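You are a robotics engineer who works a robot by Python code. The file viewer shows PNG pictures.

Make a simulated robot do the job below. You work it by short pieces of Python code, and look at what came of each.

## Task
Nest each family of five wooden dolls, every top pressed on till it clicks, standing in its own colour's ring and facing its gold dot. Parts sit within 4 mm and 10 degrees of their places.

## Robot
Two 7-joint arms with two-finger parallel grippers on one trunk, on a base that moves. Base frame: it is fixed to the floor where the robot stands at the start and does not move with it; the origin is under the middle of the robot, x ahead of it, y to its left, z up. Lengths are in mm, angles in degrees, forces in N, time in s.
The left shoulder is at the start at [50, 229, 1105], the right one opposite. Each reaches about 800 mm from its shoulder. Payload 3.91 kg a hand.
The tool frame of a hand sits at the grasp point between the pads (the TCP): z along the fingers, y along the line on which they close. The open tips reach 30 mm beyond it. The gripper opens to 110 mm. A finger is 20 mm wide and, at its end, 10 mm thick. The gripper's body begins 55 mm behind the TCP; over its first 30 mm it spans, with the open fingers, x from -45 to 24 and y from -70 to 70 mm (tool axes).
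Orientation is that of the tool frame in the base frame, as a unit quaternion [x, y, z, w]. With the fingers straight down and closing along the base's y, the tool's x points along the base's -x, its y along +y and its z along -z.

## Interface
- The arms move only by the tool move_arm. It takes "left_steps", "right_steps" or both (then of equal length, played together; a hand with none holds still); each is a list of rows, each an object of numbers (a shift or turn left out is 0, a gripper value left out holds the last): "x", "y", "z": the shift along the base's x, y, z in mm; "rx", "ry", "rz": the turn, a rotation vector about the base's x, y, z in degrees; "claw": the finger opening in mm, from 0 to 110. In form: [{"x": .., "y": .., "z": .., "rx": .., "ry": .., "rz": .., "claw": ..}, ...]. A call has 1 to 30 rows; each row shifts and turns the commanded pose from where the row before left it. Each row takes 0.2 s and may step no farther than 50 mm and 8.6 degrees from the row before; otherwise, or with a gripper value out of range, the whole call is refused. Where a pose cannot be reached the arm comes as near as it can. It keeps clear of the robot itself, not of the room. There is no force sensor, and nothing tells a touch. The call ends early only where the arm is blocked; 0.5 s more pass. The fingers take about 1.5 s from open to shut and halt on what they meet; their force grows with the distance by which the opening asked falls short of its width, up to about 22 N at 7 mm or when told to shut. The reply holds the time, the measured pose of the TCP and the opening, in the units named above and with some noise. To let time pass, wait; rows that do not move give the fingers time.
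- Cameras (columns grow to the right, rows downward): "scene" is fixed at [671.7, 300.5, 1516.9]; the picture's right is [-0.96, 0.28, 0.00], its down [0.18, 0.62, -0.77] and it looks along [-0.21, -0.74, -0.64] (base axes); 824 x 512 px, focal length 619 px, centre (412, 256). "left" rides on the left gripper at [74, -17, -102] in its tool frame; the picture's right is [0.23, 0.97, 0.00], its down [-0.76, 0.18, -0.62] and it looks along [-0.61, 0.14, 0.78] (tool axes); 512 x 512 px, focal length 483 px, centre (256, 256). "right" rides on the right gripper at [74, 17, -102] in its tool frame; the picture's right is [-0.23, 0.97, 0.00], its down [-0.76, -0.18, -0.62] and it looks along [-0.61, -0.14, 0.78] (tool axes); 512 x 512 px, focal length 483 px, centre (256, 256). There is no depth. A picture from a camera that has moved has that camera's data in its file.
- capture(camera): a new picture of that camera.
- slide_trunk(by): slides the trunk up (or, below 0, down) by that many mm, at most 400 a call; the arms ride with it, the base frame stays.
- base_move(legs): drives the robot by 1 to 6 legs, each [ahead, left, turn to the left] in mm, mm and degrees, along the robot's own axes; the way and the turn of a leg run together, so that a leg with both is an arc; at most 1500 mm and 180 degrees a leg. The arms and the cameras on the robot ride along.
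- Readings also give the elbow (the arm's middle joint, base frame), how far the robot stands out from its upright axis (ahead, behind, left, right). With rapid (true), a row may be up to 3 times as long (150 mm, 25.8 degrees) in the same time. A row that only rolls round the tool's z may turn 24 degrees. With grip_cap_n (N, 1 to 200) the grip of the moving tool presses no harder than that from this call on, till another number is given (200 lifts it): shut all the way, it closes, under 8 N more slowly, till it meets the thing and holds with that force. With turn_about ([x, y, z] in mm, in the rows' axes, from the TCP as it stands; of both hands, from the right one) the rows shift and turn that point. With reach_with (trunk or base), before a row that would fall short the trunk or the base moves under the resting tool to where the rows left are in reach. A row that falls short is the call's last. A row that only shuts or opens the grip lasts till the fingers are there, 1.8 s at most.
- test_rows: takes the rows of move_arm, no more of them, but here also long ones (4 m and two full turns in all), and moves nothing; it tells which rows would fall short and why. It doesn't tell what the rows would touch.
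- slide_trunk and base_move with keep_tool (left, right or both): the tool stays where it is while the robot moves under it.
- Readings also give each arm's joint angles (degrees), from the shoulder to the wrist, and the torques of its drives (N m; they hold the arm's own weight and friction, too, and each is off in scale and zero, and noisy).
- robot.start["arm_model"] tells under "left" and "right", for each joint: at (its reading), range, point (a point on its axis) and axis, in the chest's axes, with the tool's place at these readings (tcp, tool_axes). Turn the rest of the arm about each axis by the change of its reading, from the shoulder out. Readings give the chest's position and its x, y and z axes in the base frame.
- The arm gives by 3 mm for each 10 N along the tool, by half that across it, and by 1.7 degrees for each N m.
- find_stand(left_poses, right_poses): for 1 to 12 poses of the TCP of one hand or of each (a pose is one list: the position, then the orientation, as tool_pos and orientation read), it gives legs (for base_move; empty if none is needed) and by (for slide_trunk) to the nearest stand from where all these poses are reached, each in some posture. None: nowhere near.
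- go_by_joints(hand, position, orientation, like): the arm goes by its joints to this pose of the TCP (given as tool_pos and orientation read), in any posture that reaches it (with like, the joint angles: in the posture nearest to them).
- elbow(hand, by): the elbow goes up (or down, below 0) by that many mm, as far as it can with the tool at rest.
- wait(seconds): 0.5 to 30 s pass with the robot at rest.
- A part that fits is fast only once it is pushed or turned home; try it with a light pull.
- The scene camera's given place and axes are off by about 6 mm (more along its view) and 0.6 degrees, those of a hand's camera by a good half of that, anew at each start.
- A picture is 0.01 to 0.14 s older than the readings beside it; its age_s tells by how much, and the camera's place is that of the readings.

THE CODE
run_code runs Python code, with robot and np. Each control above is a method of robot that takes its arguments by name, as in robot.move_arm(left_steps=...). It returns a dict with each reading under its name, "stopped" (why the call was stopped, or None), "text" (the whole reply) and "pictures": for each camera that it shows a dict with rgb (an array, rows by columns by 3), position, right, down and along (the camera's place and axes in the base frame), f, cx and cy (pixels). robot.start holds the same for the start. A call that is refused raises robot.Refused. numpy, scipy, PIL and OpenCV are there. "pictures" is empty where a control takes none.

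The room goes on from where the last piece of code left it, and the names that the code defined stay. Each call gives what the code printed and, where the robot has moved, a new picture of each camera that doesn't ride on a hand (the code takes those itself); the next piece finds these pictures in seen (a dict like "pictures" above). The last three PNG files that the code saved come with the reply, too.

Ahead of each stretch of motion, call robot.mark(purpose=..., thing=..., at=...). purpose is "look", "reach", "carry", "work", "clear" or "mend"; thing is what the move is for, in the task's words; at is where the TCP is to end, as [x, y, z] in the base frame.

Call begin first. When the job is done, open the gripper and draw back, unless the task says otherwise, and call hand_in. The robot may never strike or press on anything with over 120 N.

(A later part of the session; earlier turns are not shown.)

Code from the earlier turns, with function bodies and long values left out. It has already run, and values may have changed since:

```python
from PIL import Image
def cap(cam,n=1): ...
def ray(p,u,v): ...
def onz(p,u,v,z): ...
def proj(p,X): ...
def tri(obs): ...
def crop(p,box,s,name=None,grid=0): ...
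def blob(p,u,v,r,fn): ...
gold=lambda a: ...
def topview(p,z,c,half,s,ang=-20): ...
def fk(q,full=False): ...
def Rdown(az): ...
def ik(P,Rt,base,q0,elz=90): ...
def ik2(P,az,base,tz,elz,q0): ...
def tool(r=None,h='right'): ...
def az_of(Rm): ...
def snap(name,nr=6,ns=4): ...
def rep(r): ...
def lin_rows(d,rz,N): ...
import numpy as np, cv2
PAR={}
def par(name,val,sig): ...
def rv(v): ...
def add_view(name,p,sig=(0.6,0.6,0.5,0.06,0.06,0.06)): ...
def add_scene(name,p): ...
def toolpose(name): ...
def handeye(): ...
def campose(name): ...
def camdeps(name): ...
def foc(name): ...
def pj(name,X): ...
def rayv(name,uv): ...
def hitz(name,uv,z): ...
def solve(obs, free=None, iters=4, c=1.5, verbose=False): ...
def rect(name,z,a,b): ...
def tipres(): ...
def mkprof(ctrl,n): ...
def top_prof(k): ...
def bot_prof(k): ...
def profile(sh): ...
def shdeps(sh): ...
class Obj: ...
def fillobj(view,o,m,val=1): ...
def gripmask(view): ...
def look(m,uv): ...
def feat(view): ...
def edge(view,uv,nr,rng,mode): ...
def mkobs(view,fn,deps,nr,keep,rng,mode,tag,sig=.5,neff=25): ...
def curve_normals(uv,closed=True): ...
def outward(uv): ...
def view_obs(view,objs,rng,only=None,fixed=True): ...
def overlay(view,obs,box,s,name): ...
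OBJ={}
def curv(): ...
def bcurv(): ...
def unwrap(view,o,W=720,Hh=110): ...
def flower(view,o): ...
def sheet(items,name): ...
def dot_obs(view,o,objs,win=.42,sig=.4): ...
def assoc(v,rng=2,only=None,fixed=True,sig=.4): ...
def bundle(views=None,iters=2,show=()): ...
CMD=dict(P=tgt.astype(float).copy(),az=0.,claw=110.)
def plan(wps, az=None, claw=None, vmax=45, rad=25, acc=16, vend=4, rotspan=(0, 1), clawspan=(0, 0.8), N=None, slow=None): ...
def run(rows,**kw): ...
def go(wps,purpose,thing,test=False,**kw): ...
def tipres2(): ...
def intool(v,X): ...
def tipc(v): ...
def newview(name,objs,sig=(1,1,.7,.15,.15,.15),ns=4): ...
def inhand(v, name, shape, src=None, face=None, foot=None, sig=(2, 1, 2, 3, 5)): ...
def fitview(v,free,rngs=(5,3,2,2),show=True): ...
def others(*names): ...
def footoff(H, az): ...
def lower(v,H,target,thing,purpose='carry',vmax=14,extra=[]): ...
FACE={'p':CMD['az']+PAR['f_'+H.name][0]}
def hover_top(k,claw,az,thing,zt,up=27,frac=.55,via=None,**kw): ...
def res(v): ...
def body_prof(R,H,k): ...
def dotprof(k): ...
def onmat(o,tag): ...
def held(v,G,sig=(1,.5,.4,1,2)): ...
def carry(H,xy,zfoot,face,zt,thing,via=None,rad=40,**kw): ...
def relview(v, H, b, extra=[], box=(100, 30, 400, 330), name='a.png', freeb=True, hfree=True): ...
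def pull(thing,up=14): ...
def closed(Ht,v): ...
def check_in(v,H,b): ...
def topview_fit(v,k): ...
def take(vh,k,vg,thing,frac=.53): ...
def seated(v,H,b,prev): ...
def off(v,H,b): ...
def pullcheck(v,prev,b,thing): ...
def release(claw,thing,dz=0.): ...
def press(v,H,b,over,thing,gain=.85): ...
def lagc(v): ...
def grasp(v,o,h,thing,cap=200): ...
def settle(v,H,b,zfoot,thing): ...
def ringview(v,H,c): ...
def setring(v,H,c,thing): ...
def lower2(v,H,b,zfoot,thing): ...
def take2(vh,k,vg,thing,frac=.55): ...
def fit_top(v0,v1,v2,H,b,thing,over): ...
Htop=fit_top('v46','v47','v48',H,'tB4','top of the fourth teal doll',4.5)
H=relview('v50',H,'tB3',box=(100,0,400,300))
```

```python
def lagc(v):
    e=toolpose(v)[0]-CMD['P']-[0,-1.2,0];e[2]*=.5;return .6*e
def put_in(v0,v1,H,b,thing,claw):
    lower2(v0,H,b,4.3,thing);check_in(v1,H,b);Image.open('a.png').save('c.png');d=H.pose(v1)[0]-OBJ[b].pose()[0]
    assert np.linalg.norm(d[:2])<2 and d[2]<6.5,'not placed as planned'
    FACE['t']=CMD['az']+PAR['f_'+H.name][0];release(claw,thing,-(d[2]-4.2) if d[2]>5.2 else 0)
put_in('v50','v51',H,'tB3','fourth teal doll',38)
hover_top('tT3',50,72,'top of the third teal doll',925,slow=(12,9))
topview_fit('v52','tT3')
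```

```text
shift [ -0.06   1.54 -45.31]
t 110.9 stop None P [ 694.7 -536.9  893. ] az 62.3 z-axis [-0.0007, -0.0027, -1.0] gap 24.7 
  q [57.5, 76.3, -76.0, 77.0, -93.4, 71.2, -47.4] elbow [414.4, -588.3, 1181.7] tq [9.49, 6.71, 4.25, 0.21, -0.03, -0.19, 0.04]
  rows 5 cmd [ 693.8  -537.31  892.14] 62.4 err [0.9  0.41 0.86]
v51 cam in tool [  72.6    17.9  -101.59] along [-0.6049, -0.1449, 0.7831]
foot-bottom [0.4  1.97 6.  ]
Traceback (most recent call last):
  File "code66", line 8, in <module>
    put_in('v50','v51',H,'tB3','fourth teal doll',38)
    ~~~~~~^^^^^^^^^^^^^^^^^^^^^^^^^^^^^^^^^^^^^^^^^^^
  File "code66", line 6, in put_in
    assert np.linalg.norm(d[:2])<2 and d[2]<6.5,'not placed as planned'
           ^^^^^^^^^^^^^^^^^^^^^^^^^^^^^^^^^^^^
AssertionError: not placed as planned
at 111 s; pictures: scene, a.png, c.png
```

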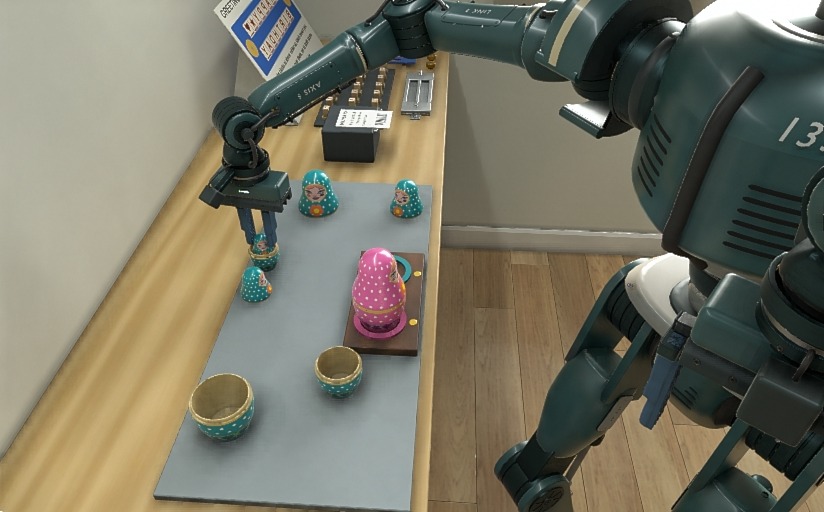

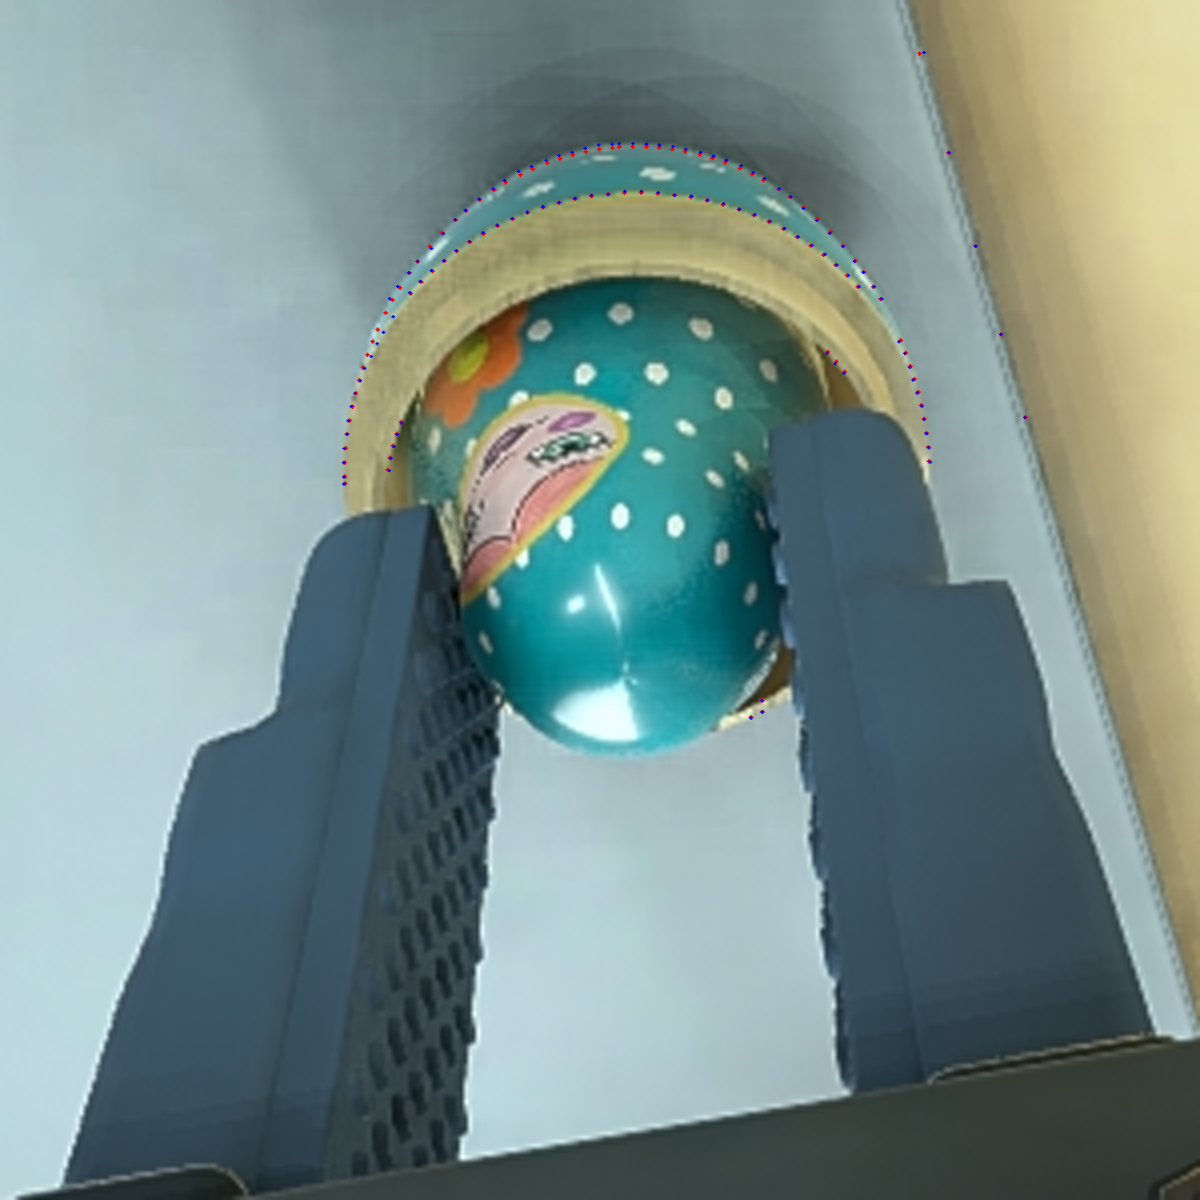

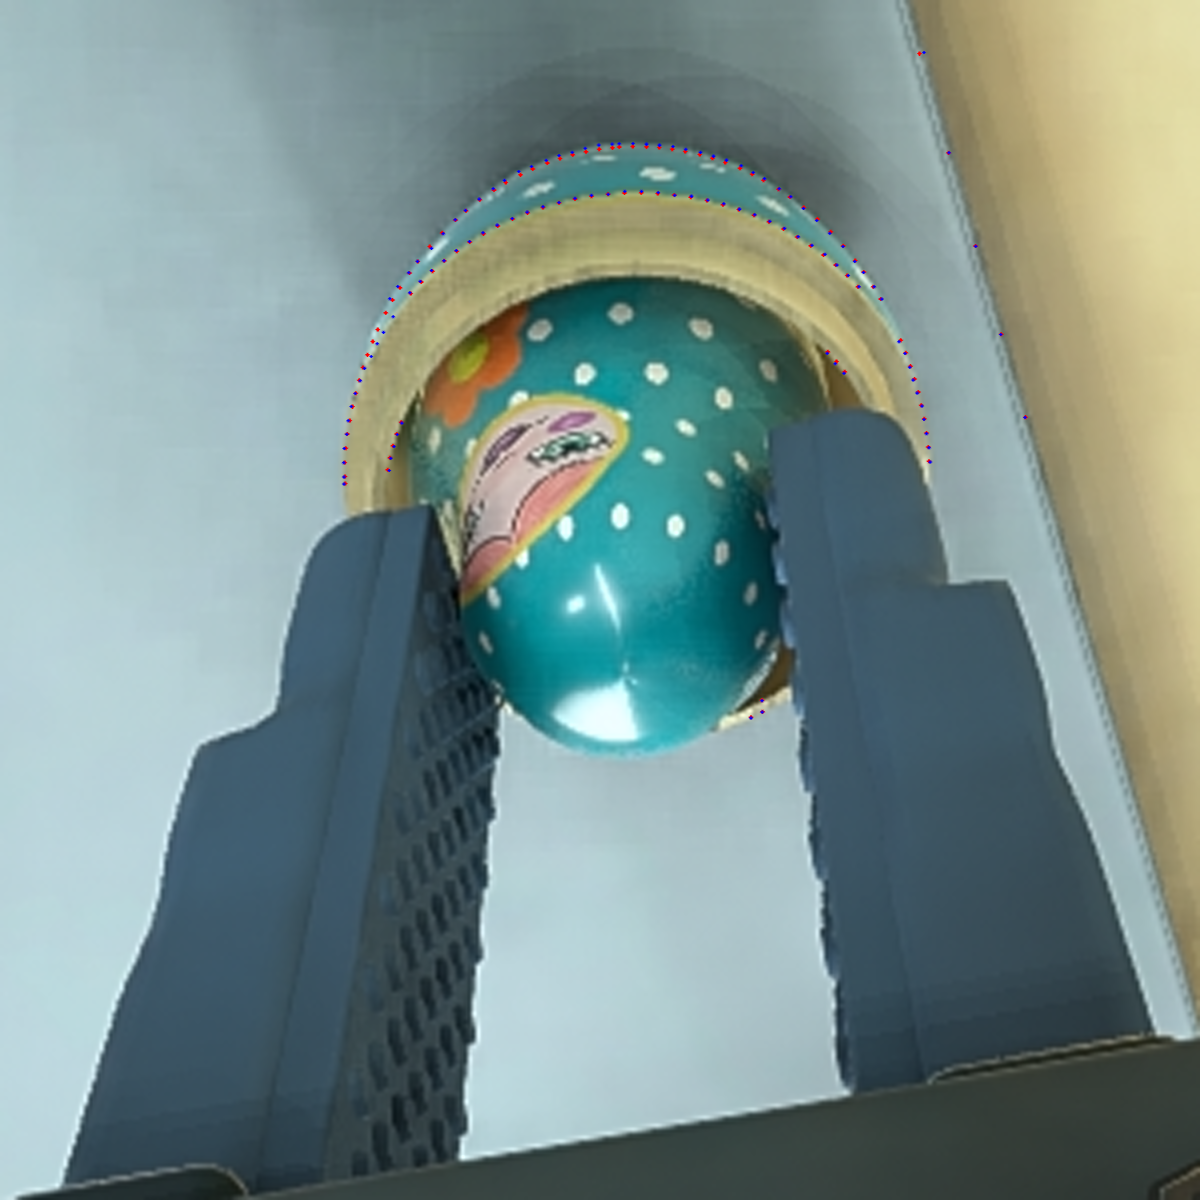

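```python
def put_down(v1,H,b,thing,claw):
    d=H.pose(v1)[0]-OBJ[b].pose()[0];assert np.linalg.norm(d[:2])<3 and d[2]<7,'not placed as planned'
    FACE['t']=CMD['az']+PAR['f_'+H.name][0];rows=[]
    if d[2]>5.2:
        k=.6 if np.linalg.norm(d[:2])>1.2 else 0;rows=[dict(x=float(-k*d[0]),y=float(-k*d[1]),z=float(4.3-d[2]))]
    robot.mark(purpose='clear',thing=thing,at=CMD['P'].tolist());run(rows+[dict(claw=float(claw))])
put_down('v51',H,'tB3','fourth teal doll',38)
p=cap('right',4);crop(p,(130,30,390,270),4,'b.png')
hover_top('tT3',50,72,'top of the third teal doll',925,slow=(12,9))
topview_fit('v52','tT3')
```

```text
t 111.6 stop None P [ 693.4 -538.7  891.1] az 62.4 z-axis [-0.0017, -0.001, -1.0] gap 37.6 
  q [57.3, 76.4, -76.0, 76.8, -93.3, 71.0, -48.0] elbow [414.4, -588.3, 1181.7] tq [9.63, 6.34, 4.43, 0.02, 0.01, 0.03, 0.03]
  rows 2 cmd [ 693.56 -538.49  890.44] 62.4 err [-0.16 -0.21  0.66]
t 113.3 stop None P [ 716.  -475.6  899.7] az 71.7 z-axis [-0.0028, 0.0004, -1.0] gap 49.9 
  q [63.2, 70.2, -79.0, 78.8, -96.2, 74.4, -48.7] elbow [442.8, -571.0, 1173.6] tq [11.11, 5.61, 4.41, 0.66, -0.03, -0.24, 0.04]
  rows 6 cmd [ 716.6  -474.56  900.49] 72.0 err [-0.6  -1.04 -0.79]
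v52 cam in tool [  73.12   18.07 -101.78] along [-0.6078, -0.1382, 0.782]
pose_v52 [-1.17 -0.98  0.73 -0.11 -0.01  0.15] [0.15 0.18 0.17 0.08 0.08 0.09]
o_tT3 [ 716.32 -474.84] [0.1 0.1]
f_tT3 [161.42] [0.17]
[('tB3:sil', 65, 0.22), ('tB3:rim', 81, 0.06), ('tB3:seam', 44, 0.12), ('tT3:sil', 125, 0.26), ('mat0', 5, 0.31), ('tT3:dots', 32, 0.09)]
flower None
at 113 s; pictures: scene, b.png, a.png
```

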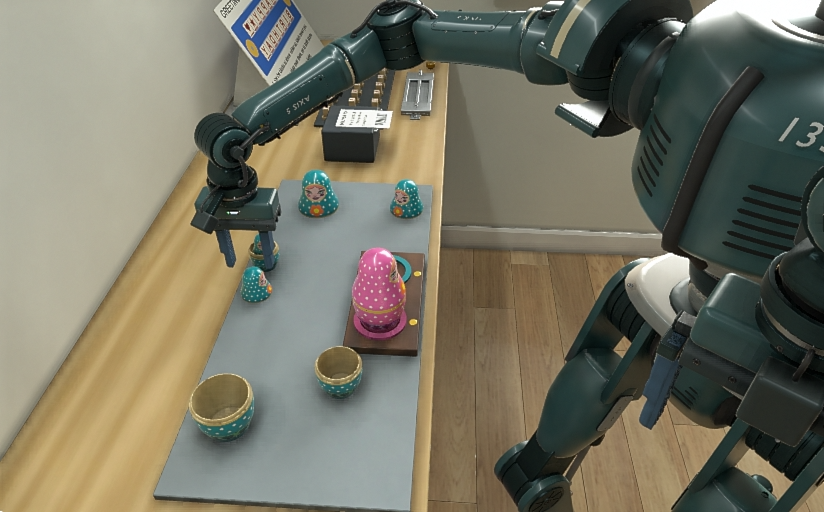

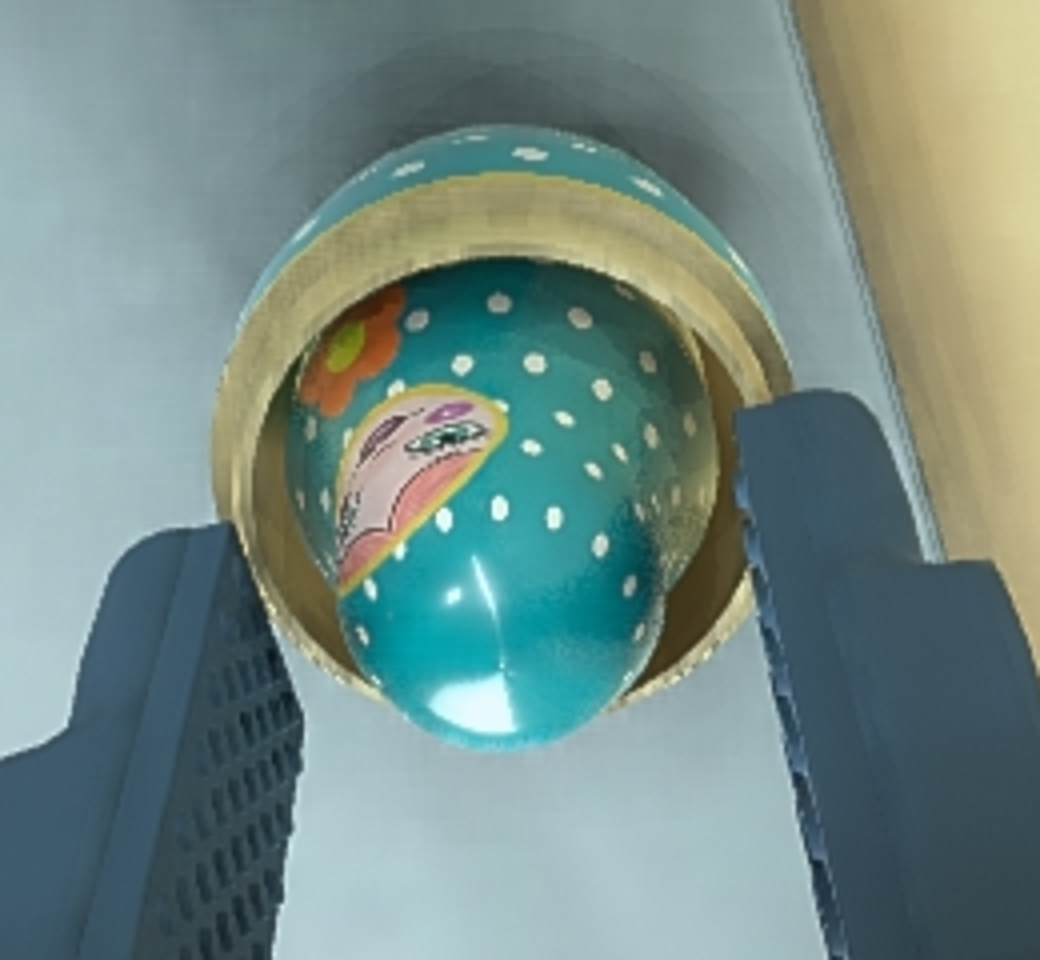

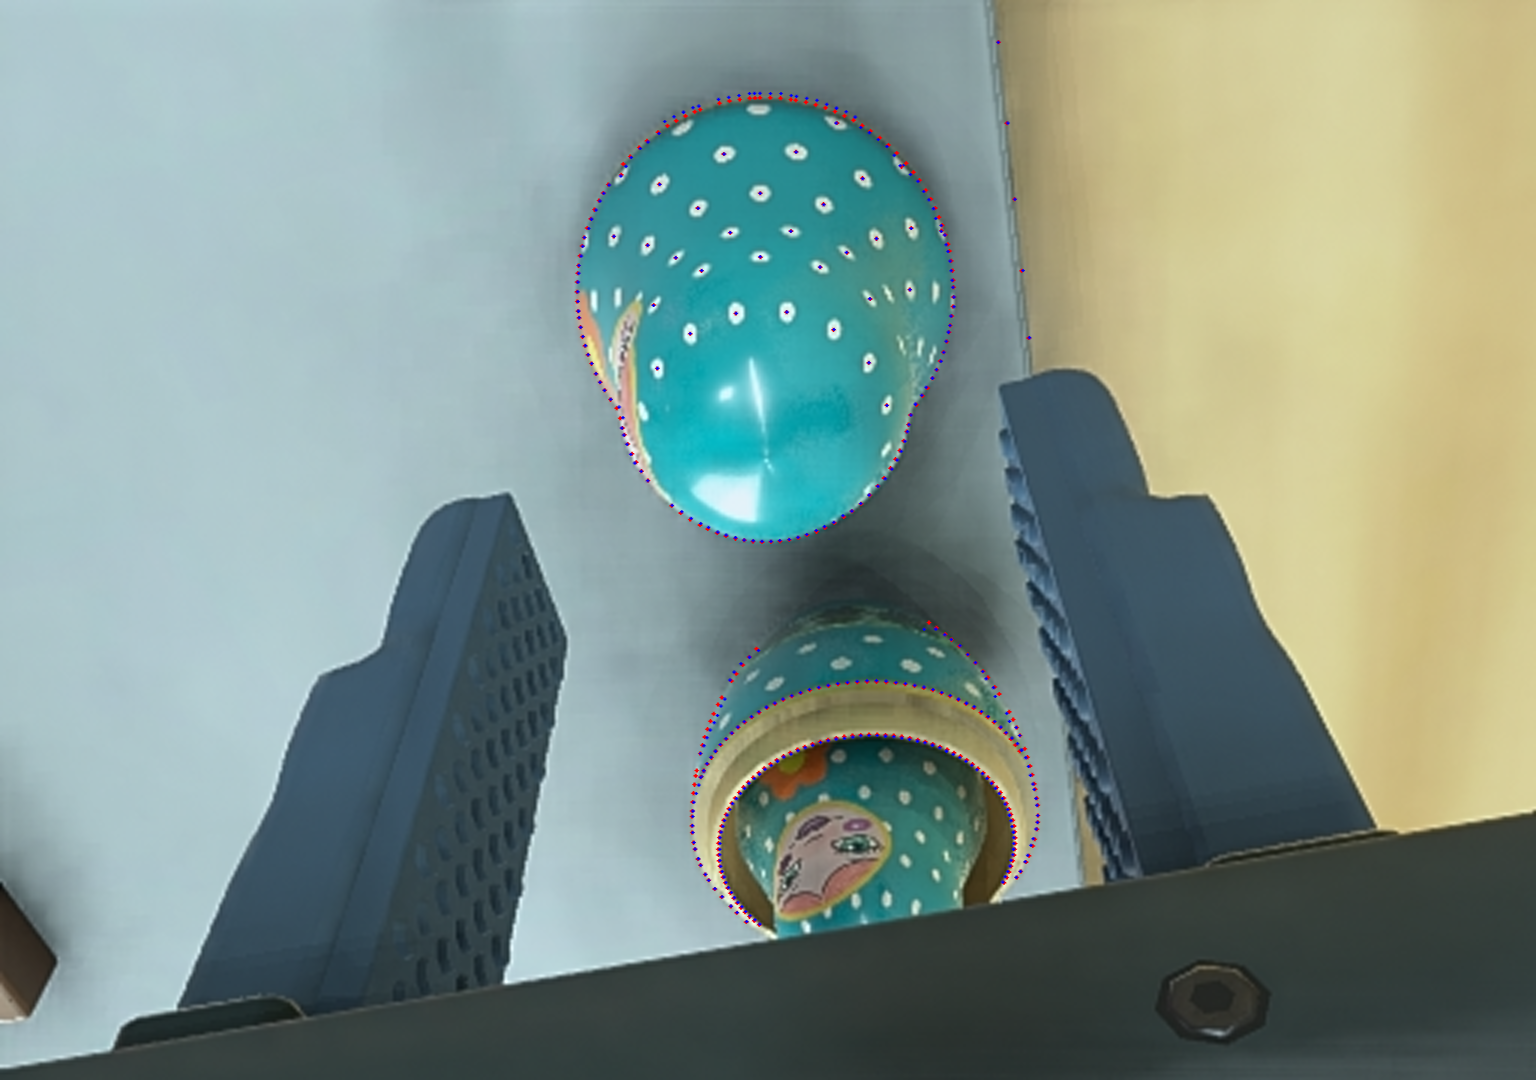

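```python
H=take2('v52','tT3','v53','top of the third teal doll',frac=.55)
carry(H,PAR['o_tB3'],48,FACE['t'],100,'top of the third teal doll',rad=27,rotspan=(.1,.88))
H=relview('v54',H,'tB3',box=(100,0,400,300))
```

```text
shift [  0.25   1.6  -31.6 ]
t 115.1 stop None P [ 716.4 -473.6  868.2] az 71.7 z-axis [0.0, 0.0, -1.0] gap 34.4 
  q [60.2, 67.8, -79.8, 75.8, -96.8, 70.4, -49.1] elbow [448.9, -565.9, 1163.4] tq [11.84, 5.52, 4.25, 0.4, 0.03, -0.09, 0.0]
  rows 6 cmd [ 716.85 -472.95  868.89] 72.0 err [-0.45 -0.65 -0.69]
v53 cam in tool [  71.74   16.61 -101.8 ] along [-0.6101, -0.1396, 0.7799]
pose_v53 [-0.25 -0.23  0.24 -0.23 -0.02  0.04] [0.13 0.22 0.18 0.09 0.08 0.08]
o_tT3g [ 715.89 -474.65] [0.1  0.13]
f_tT3g [161.34] [0.16]
[('tB3:sil', 20, 0.31), ('tB3:seam', 31, 0.25), ('tT3g:sil', 84, 0.46), ('mat0', 5, 0.09), ('tT3g:dots', 31, 0.16)]
foot in tool [ 0.8  -0.05 57.47]
t 118.0 stop None P [ 692.2 -540.4  915. ] az 5.6 z-axis [-0.0021, 0.0019, -1.0] gap 34.4 
  q [60.0, 78.2, -75.8, 78.8, -92.7, 74.0, 9.0] elbow [410.1, -595.5, 1188.9] tq [9.2, 5.86, 4.46, -0.12, 0.08, -0.15, -0.04]
  rows 12 cmd [ 693.34 -538.92  916.47] 5.4 err [-1.14 -1.48 -1.47]
v54 cam in tool [  73.84   18.42 -102.78] along [-0.6066, -0.1414, 0.7824]
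pose_v54 [ 0.35  0.19 -0.03  0.06 -0.11  0.1 ] [0.47 0.41 0.44 0.13 0.12 0.11]
o_tT3h39 [ 0.66 -0.09 57.75  0.17  0.3 ] [0.08 0.06 0.19 0.1  0.14]
f_tT3h39 [89.6] [0.13]
o_tB3 [ 694.61 -538.88] [0.39 0.35]
[('tT1:sil', 37, 0.06), ('tB3:sil', 57, 0.21), ('tB3:seam', 29, 0.1), ('tT3h39:sil', 79, 0.32), ('tT3h39:dots', 33, 0.12)]
foot-bottom [-1.42 -1.74 46.59] tilt [-0.27 -0.36] face 95.3
at 118 s; pictures: scene, b.png, a.png
```

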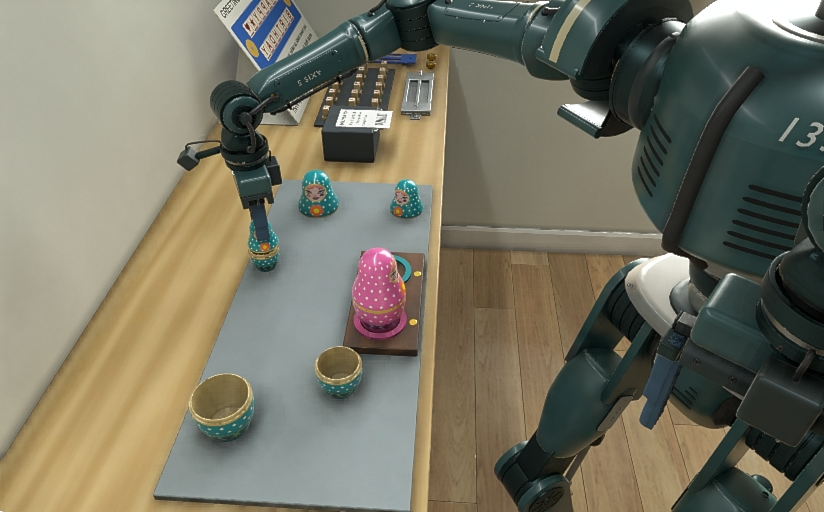

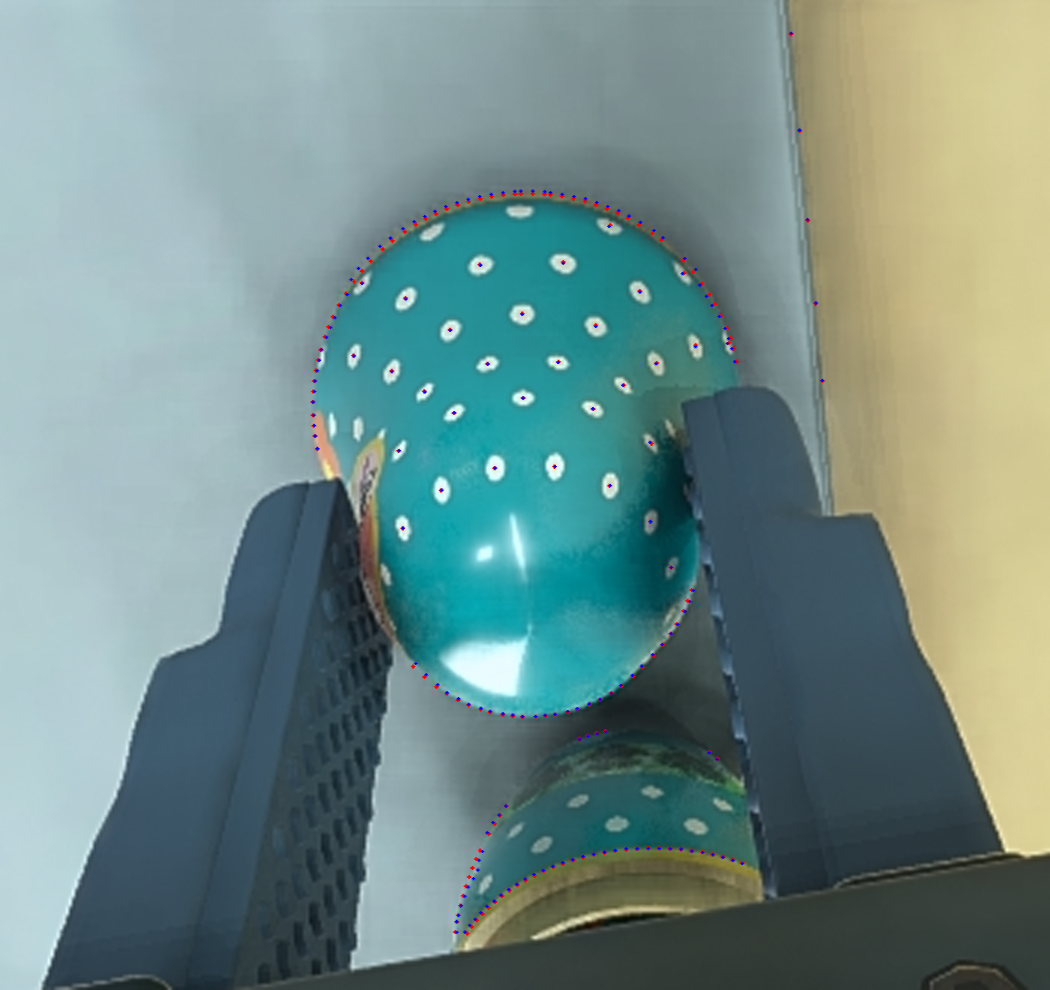

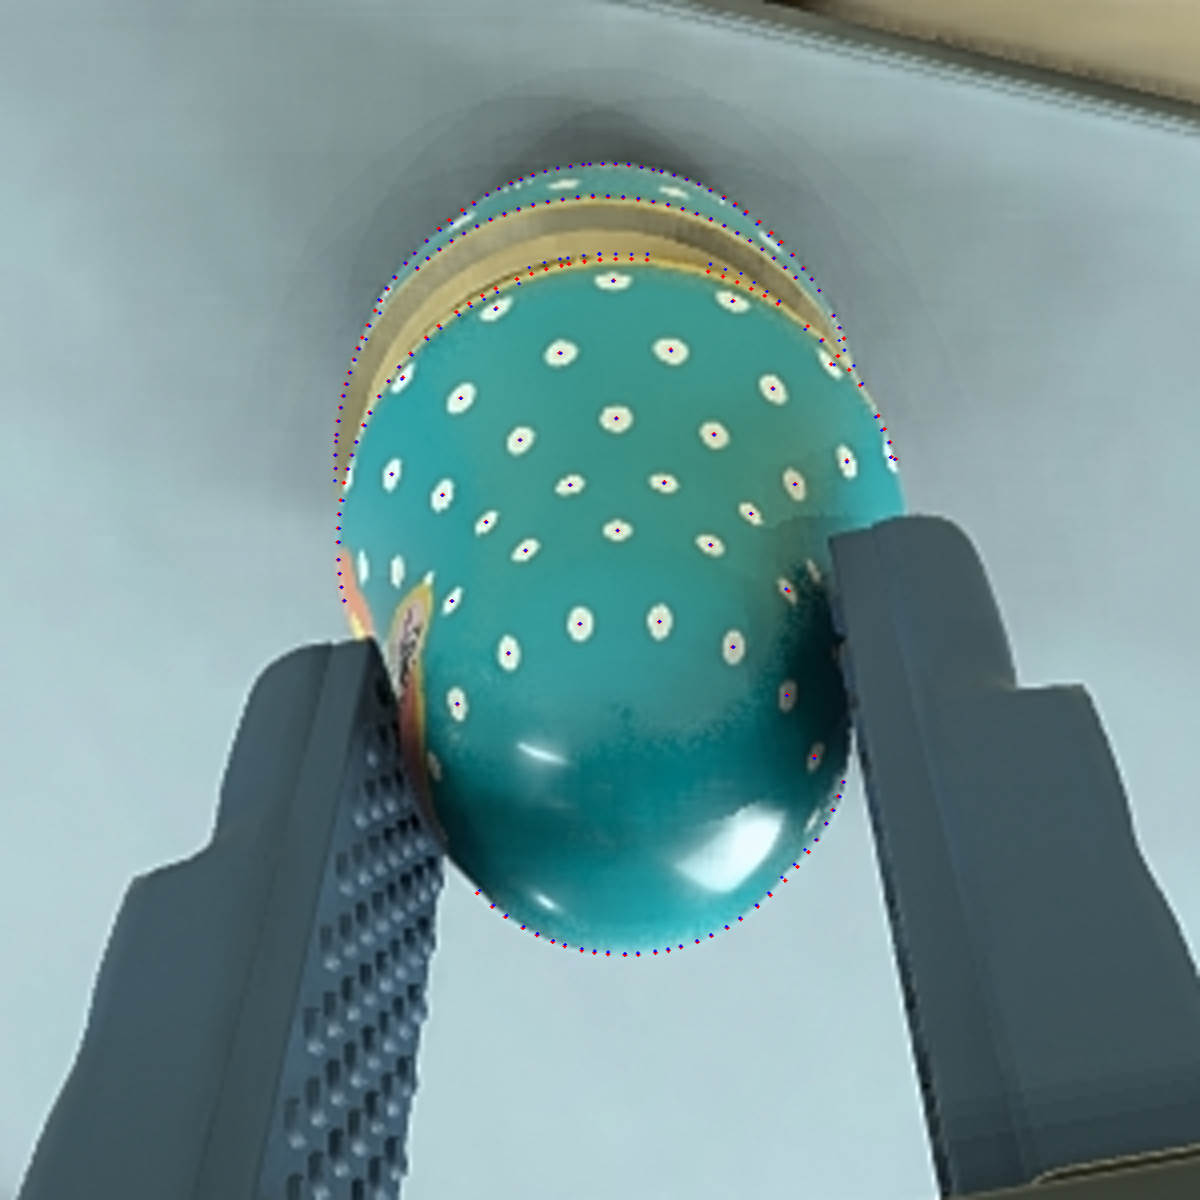

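```python
Htop=fit_top('v54','v55','v56',H,'tB3','top of the third teal doll',4.8)
```

```text
shift [ 0.94  1.26 -3.33]
t 118.6 stop None P [ 692.7 -539.9  912.6] az 5.7 z-axis [-0.0021, 0.0019, -1.0] gap 34.4 
  q [59.8, 78.0, -75.9, 78.6, -92.8, 73.7, 8.9] elbow [411.4, -592.4, 1190.8] tq [9.17, 5.97, 4.41, -0.15, 0.02, -0.21, -0.02]
  rows 2 cmd [ 694.28 -537.67  913.14] 5.4 err [-1.58 -2.23 -0.54]
v55 cam in tool [  73.82   19.37 -101.78] along [-0.6062, -0.1431, 0.7824]
pose_v55 [ 0.27  0.    0.1   0.02 -0.06  0.03] [0.47 0.41 0.44 0.13 0.12 0.11]
o_tT3h40 [ 0.69 -0.05 57.82  0.11  0.39] [0.08 0.06 0.19 0.1  0.14]
f_tT3h40 [89.64] [0.13]
o_tB3 [ 694.7  -538.86] [0.39 0.35]
[('tT1:sil', 34, 0.07), ('tB3:sil', 56, 0.24), ('tB3:seam', 30, 0.08), ('tT3h40:sil', 84, 0.37), ('tT3h40:dots', 33, 0.15)]
foot-bottom [-1.04 -1.82 43.76] tilt [-0.33 -0.34] face 95.4
NOT PRESSED
at 119 s; pictures: scene, c.png
```

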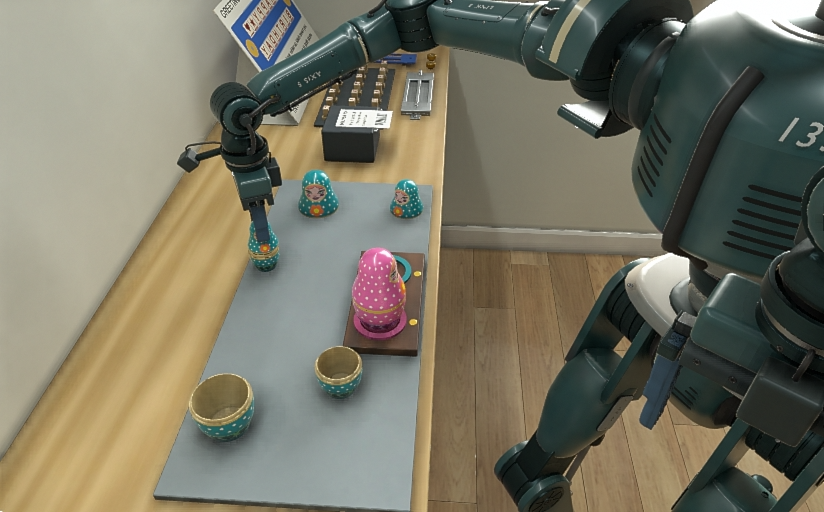

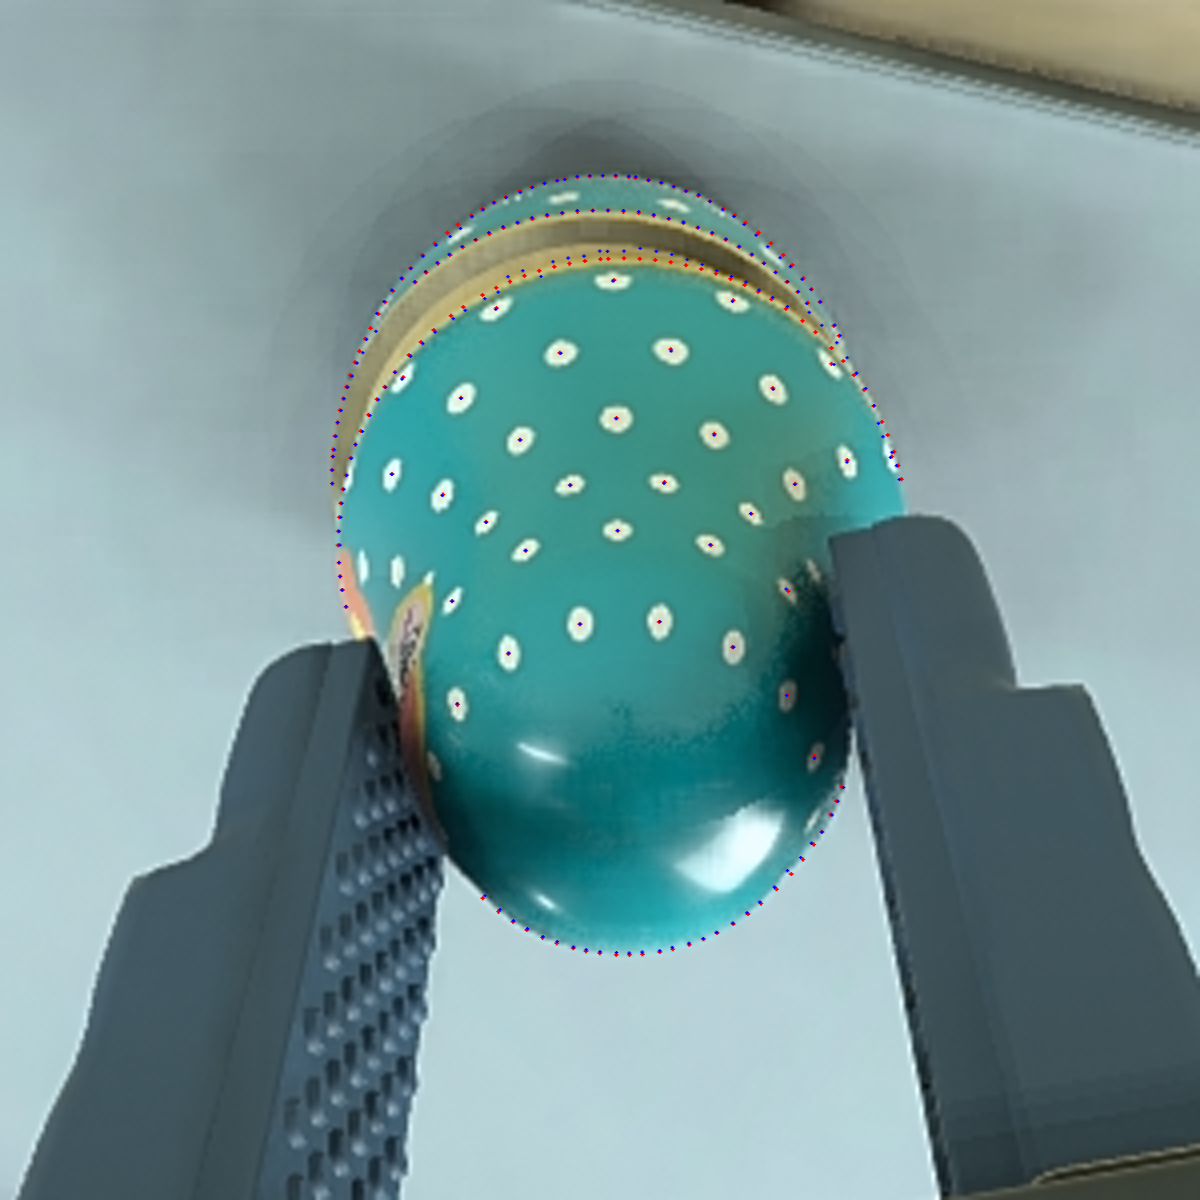

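```python
H=Htop
def nudge(v,H,b,thing,gain=.7,dz=-.8):
    d=(OBJ[b].pose()[0]-H.pose(v)[0])*gain;d[2]=dz
    robot.mark(purpose='carry',thing=thing,at=(CMD['P']+d).tolist());run([dict(x=float(d[0]),y=float(d[1]),z=float(d[2])),dict(z=0.)])
nudge('v55',H,'tB3','top of the third teal doll')
H=relview('v55b',H,'tB3',box=(100,0,400,300),name='c.png')
if off('v55b',H,'tB3')<1.3:
    press('v55b',H,'tB3',4.8,'top of the third teal doll',gain=.7);Htop=seated('v56',H,'tB3','v55b')
```

```text
t 119.2 stop None P [ 694.5 -538.8  911.4] az 5.6 z-axis [-0.0021, 0.0019, -1.0] gap 34.4 
  q [59.7, 77.5, -75.9, 78.0, -92.9, 73.6, 8.9] elbow [414.4, -591.2, 1188.6] tq [9.68, 6.15, 4.3, -0.08, -0.04, -0.12, 0.02]
  rows 2 cmd [ 695.01 -536.4   912.34] 5.4 err [-0.51 -2.4  -0.94]
v55b cam in tool [  74.61   18.8  -100.98] along [-0.6067, -0.1418, 0.7822]
pose_v55b [ 0.32 -0.42  0.2   0.04 -0.03  0.07] [0.49 0.41 0.48 0.13 0.12 0.11]
o_tT3h41 [ 0.68 -0.08 57.87  0.13  0.42] [0.08 0.06 0.19 0.11 0.14]
f_tT3h41 [89.59] [0.14]
o_tB3 [ 694.96 -538.76] [0.4  0.36]
[('tT1:sil', 30, 0.04), ('tB3:sil', 45, 0.28), ('tB3:seam', 26, 0.08), ('tT3h41:sil', 82, 0.34), ('tT3h41:dots', 33, 0.14)]
foot-bottom [ 0.84 -1.   42.2 ] tilt [-0.31 -0.32] face 95.3
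at 119 s; pictures: scene, c.png
```

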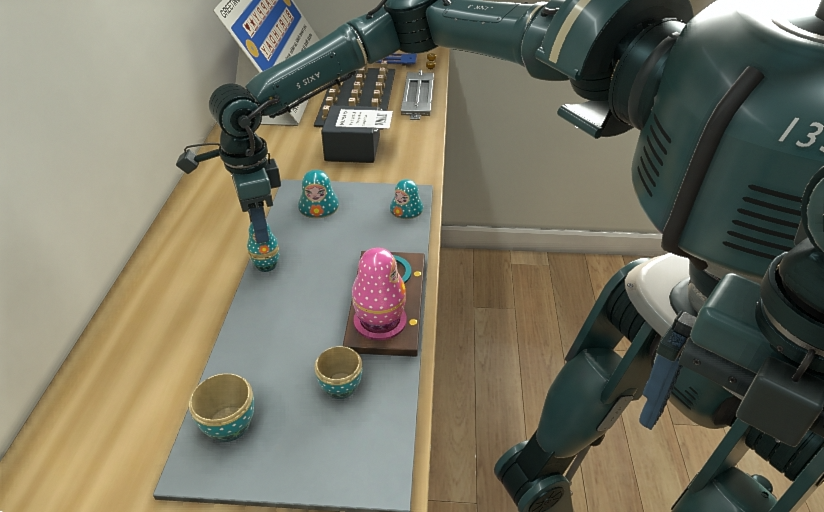

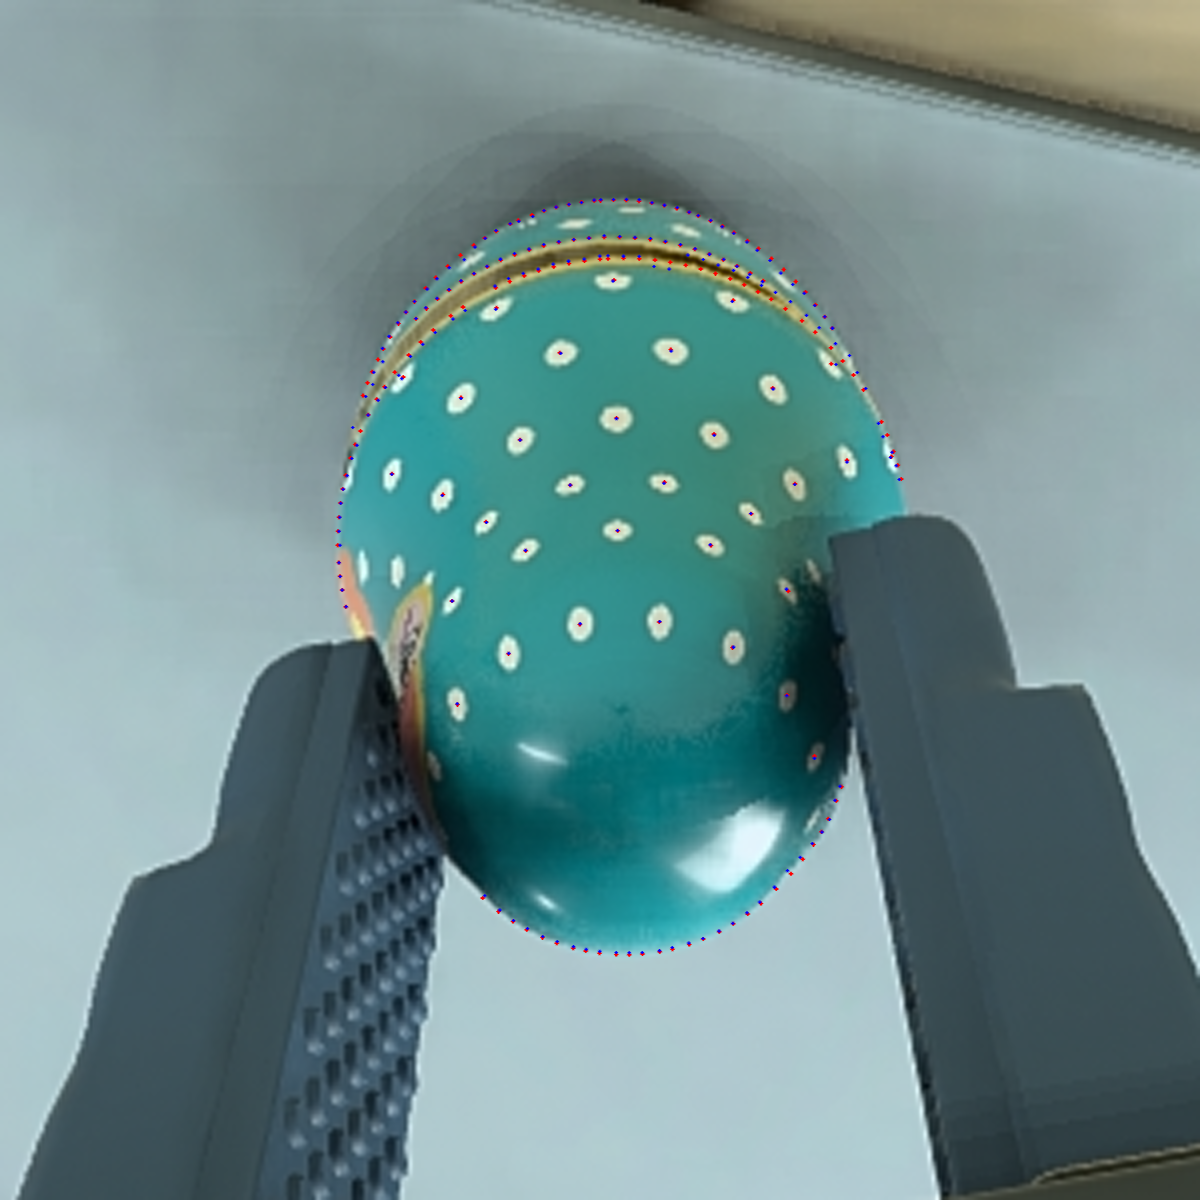

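```python
press('v55b',H,'tB3',4.8,'top of the third teal doll',gain=.65);Htop=seated('v56',H,'tB3','v55b')
```

```text
shift [ -0.55   0.65 -10.61]
t 120.6 stop None P [ 694.6 -538.3  903.9] az 5.6 z-axis [0.0019, 0.0021, -1.0] gap 34.4 
  q [58.9, 77.1, -76.1, 77.8, -93.2, 72.5, 9.3] elbow [413.9, -589.9, 1183.9] tq [5.35, 4.29, 2.22, 0.15, -0.1, -0.46, 0.03]
  rows 6 cmd [ 694.46 -535.74  901.73] 5.4 err [ 0.14 -2.56  2.17]
v56 cam in tool [  73.17   17.13 -102.98] along [-0.6075, -0.1406, 0.7818]
in hand [ 0.32 -0.09 57.66  0.11 -0.38] foot-bottom [-0.06 -0.01 35.68] seat 36.39088731193532 tilt [ 0.29 -0.18] face 95.1
at 121 s; pictures: scene, a.png, b.png
```

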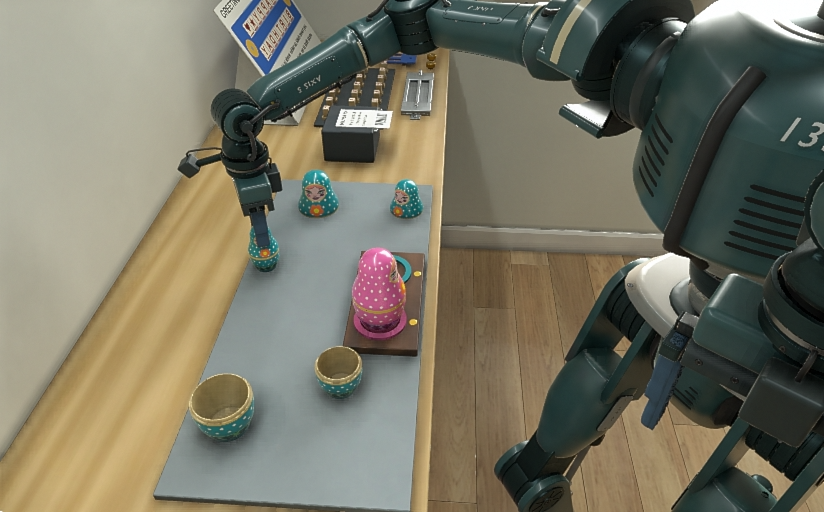

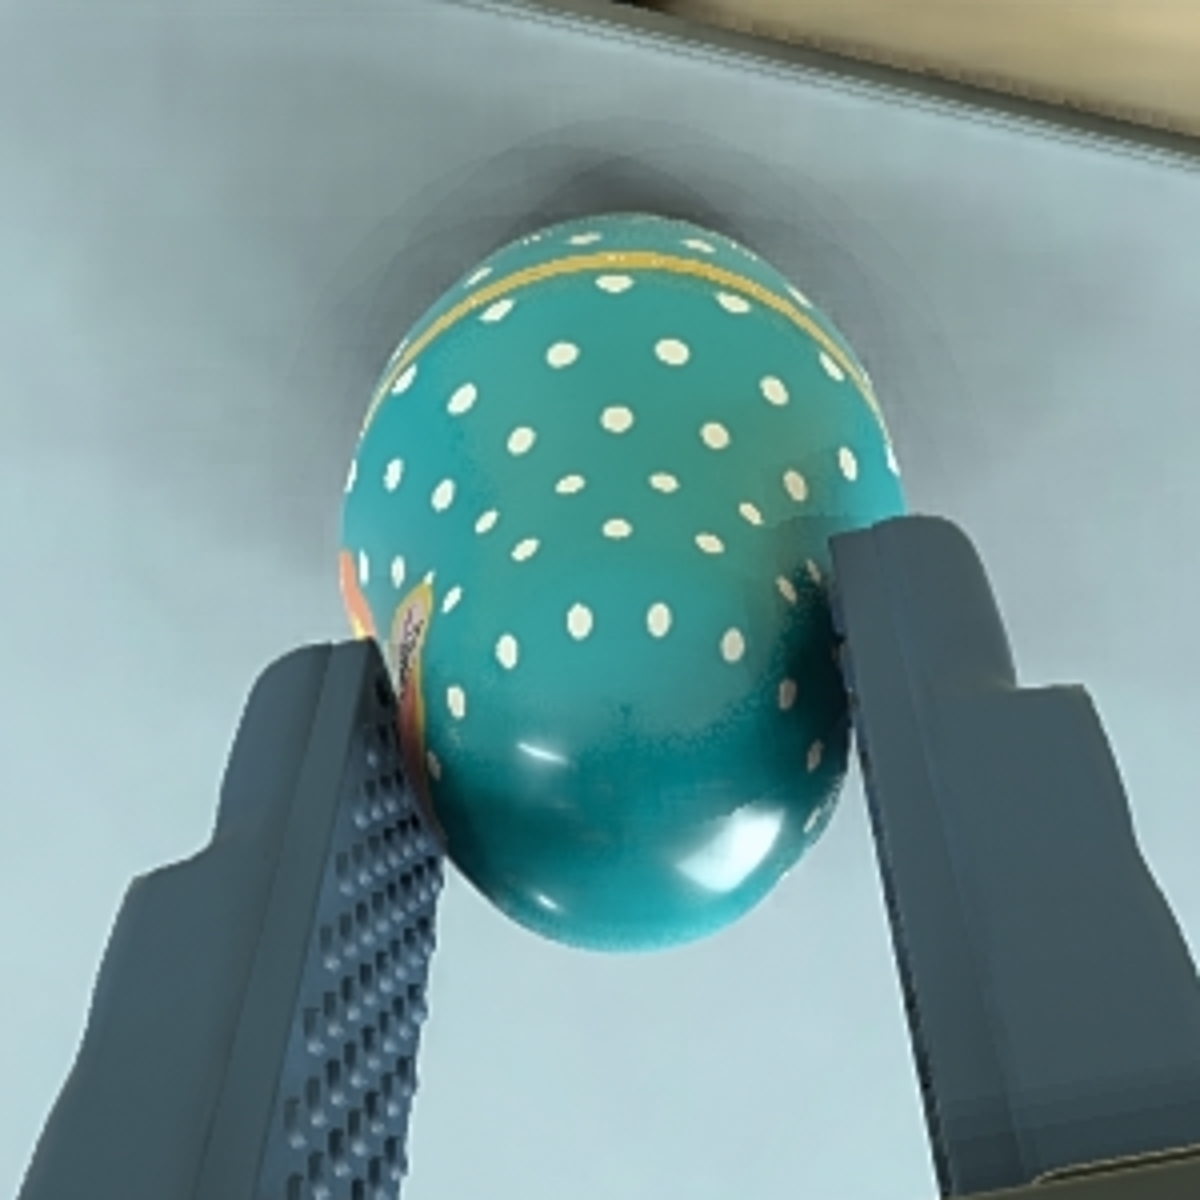

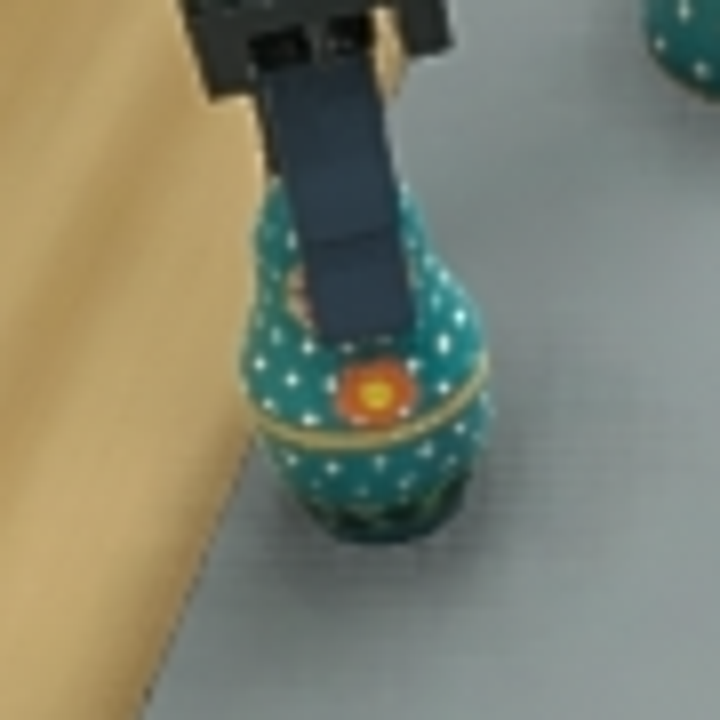

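```python
pullcheck('v57','v56','tB3','third teal doll')
```

```text
t 121.6 stop None P [ 693.1 -537.4  917.1] az 5.6 z-axis [-0.0001, 0.002, -1.0] gap 34.4 
  q [59.9, 78.0, -75.3, 79.3, -93.3, 74.4, 9.8] elbow [408.8, -594.9, 1188.9] tq [10.27, 6.59, 4.56, 0.07, 0.03, 0.01, -0.01]
  rows 3 cmd [ 694.46 -535.74  916.73] 5.4 err [-1.36 -1.66  0.37]
v57 cam in tool [  73.86   16.2  -100.63] along [-0.6085, -0.1388, 0.7814]
at 122 s; pictures: scene, a.png, b.png
```

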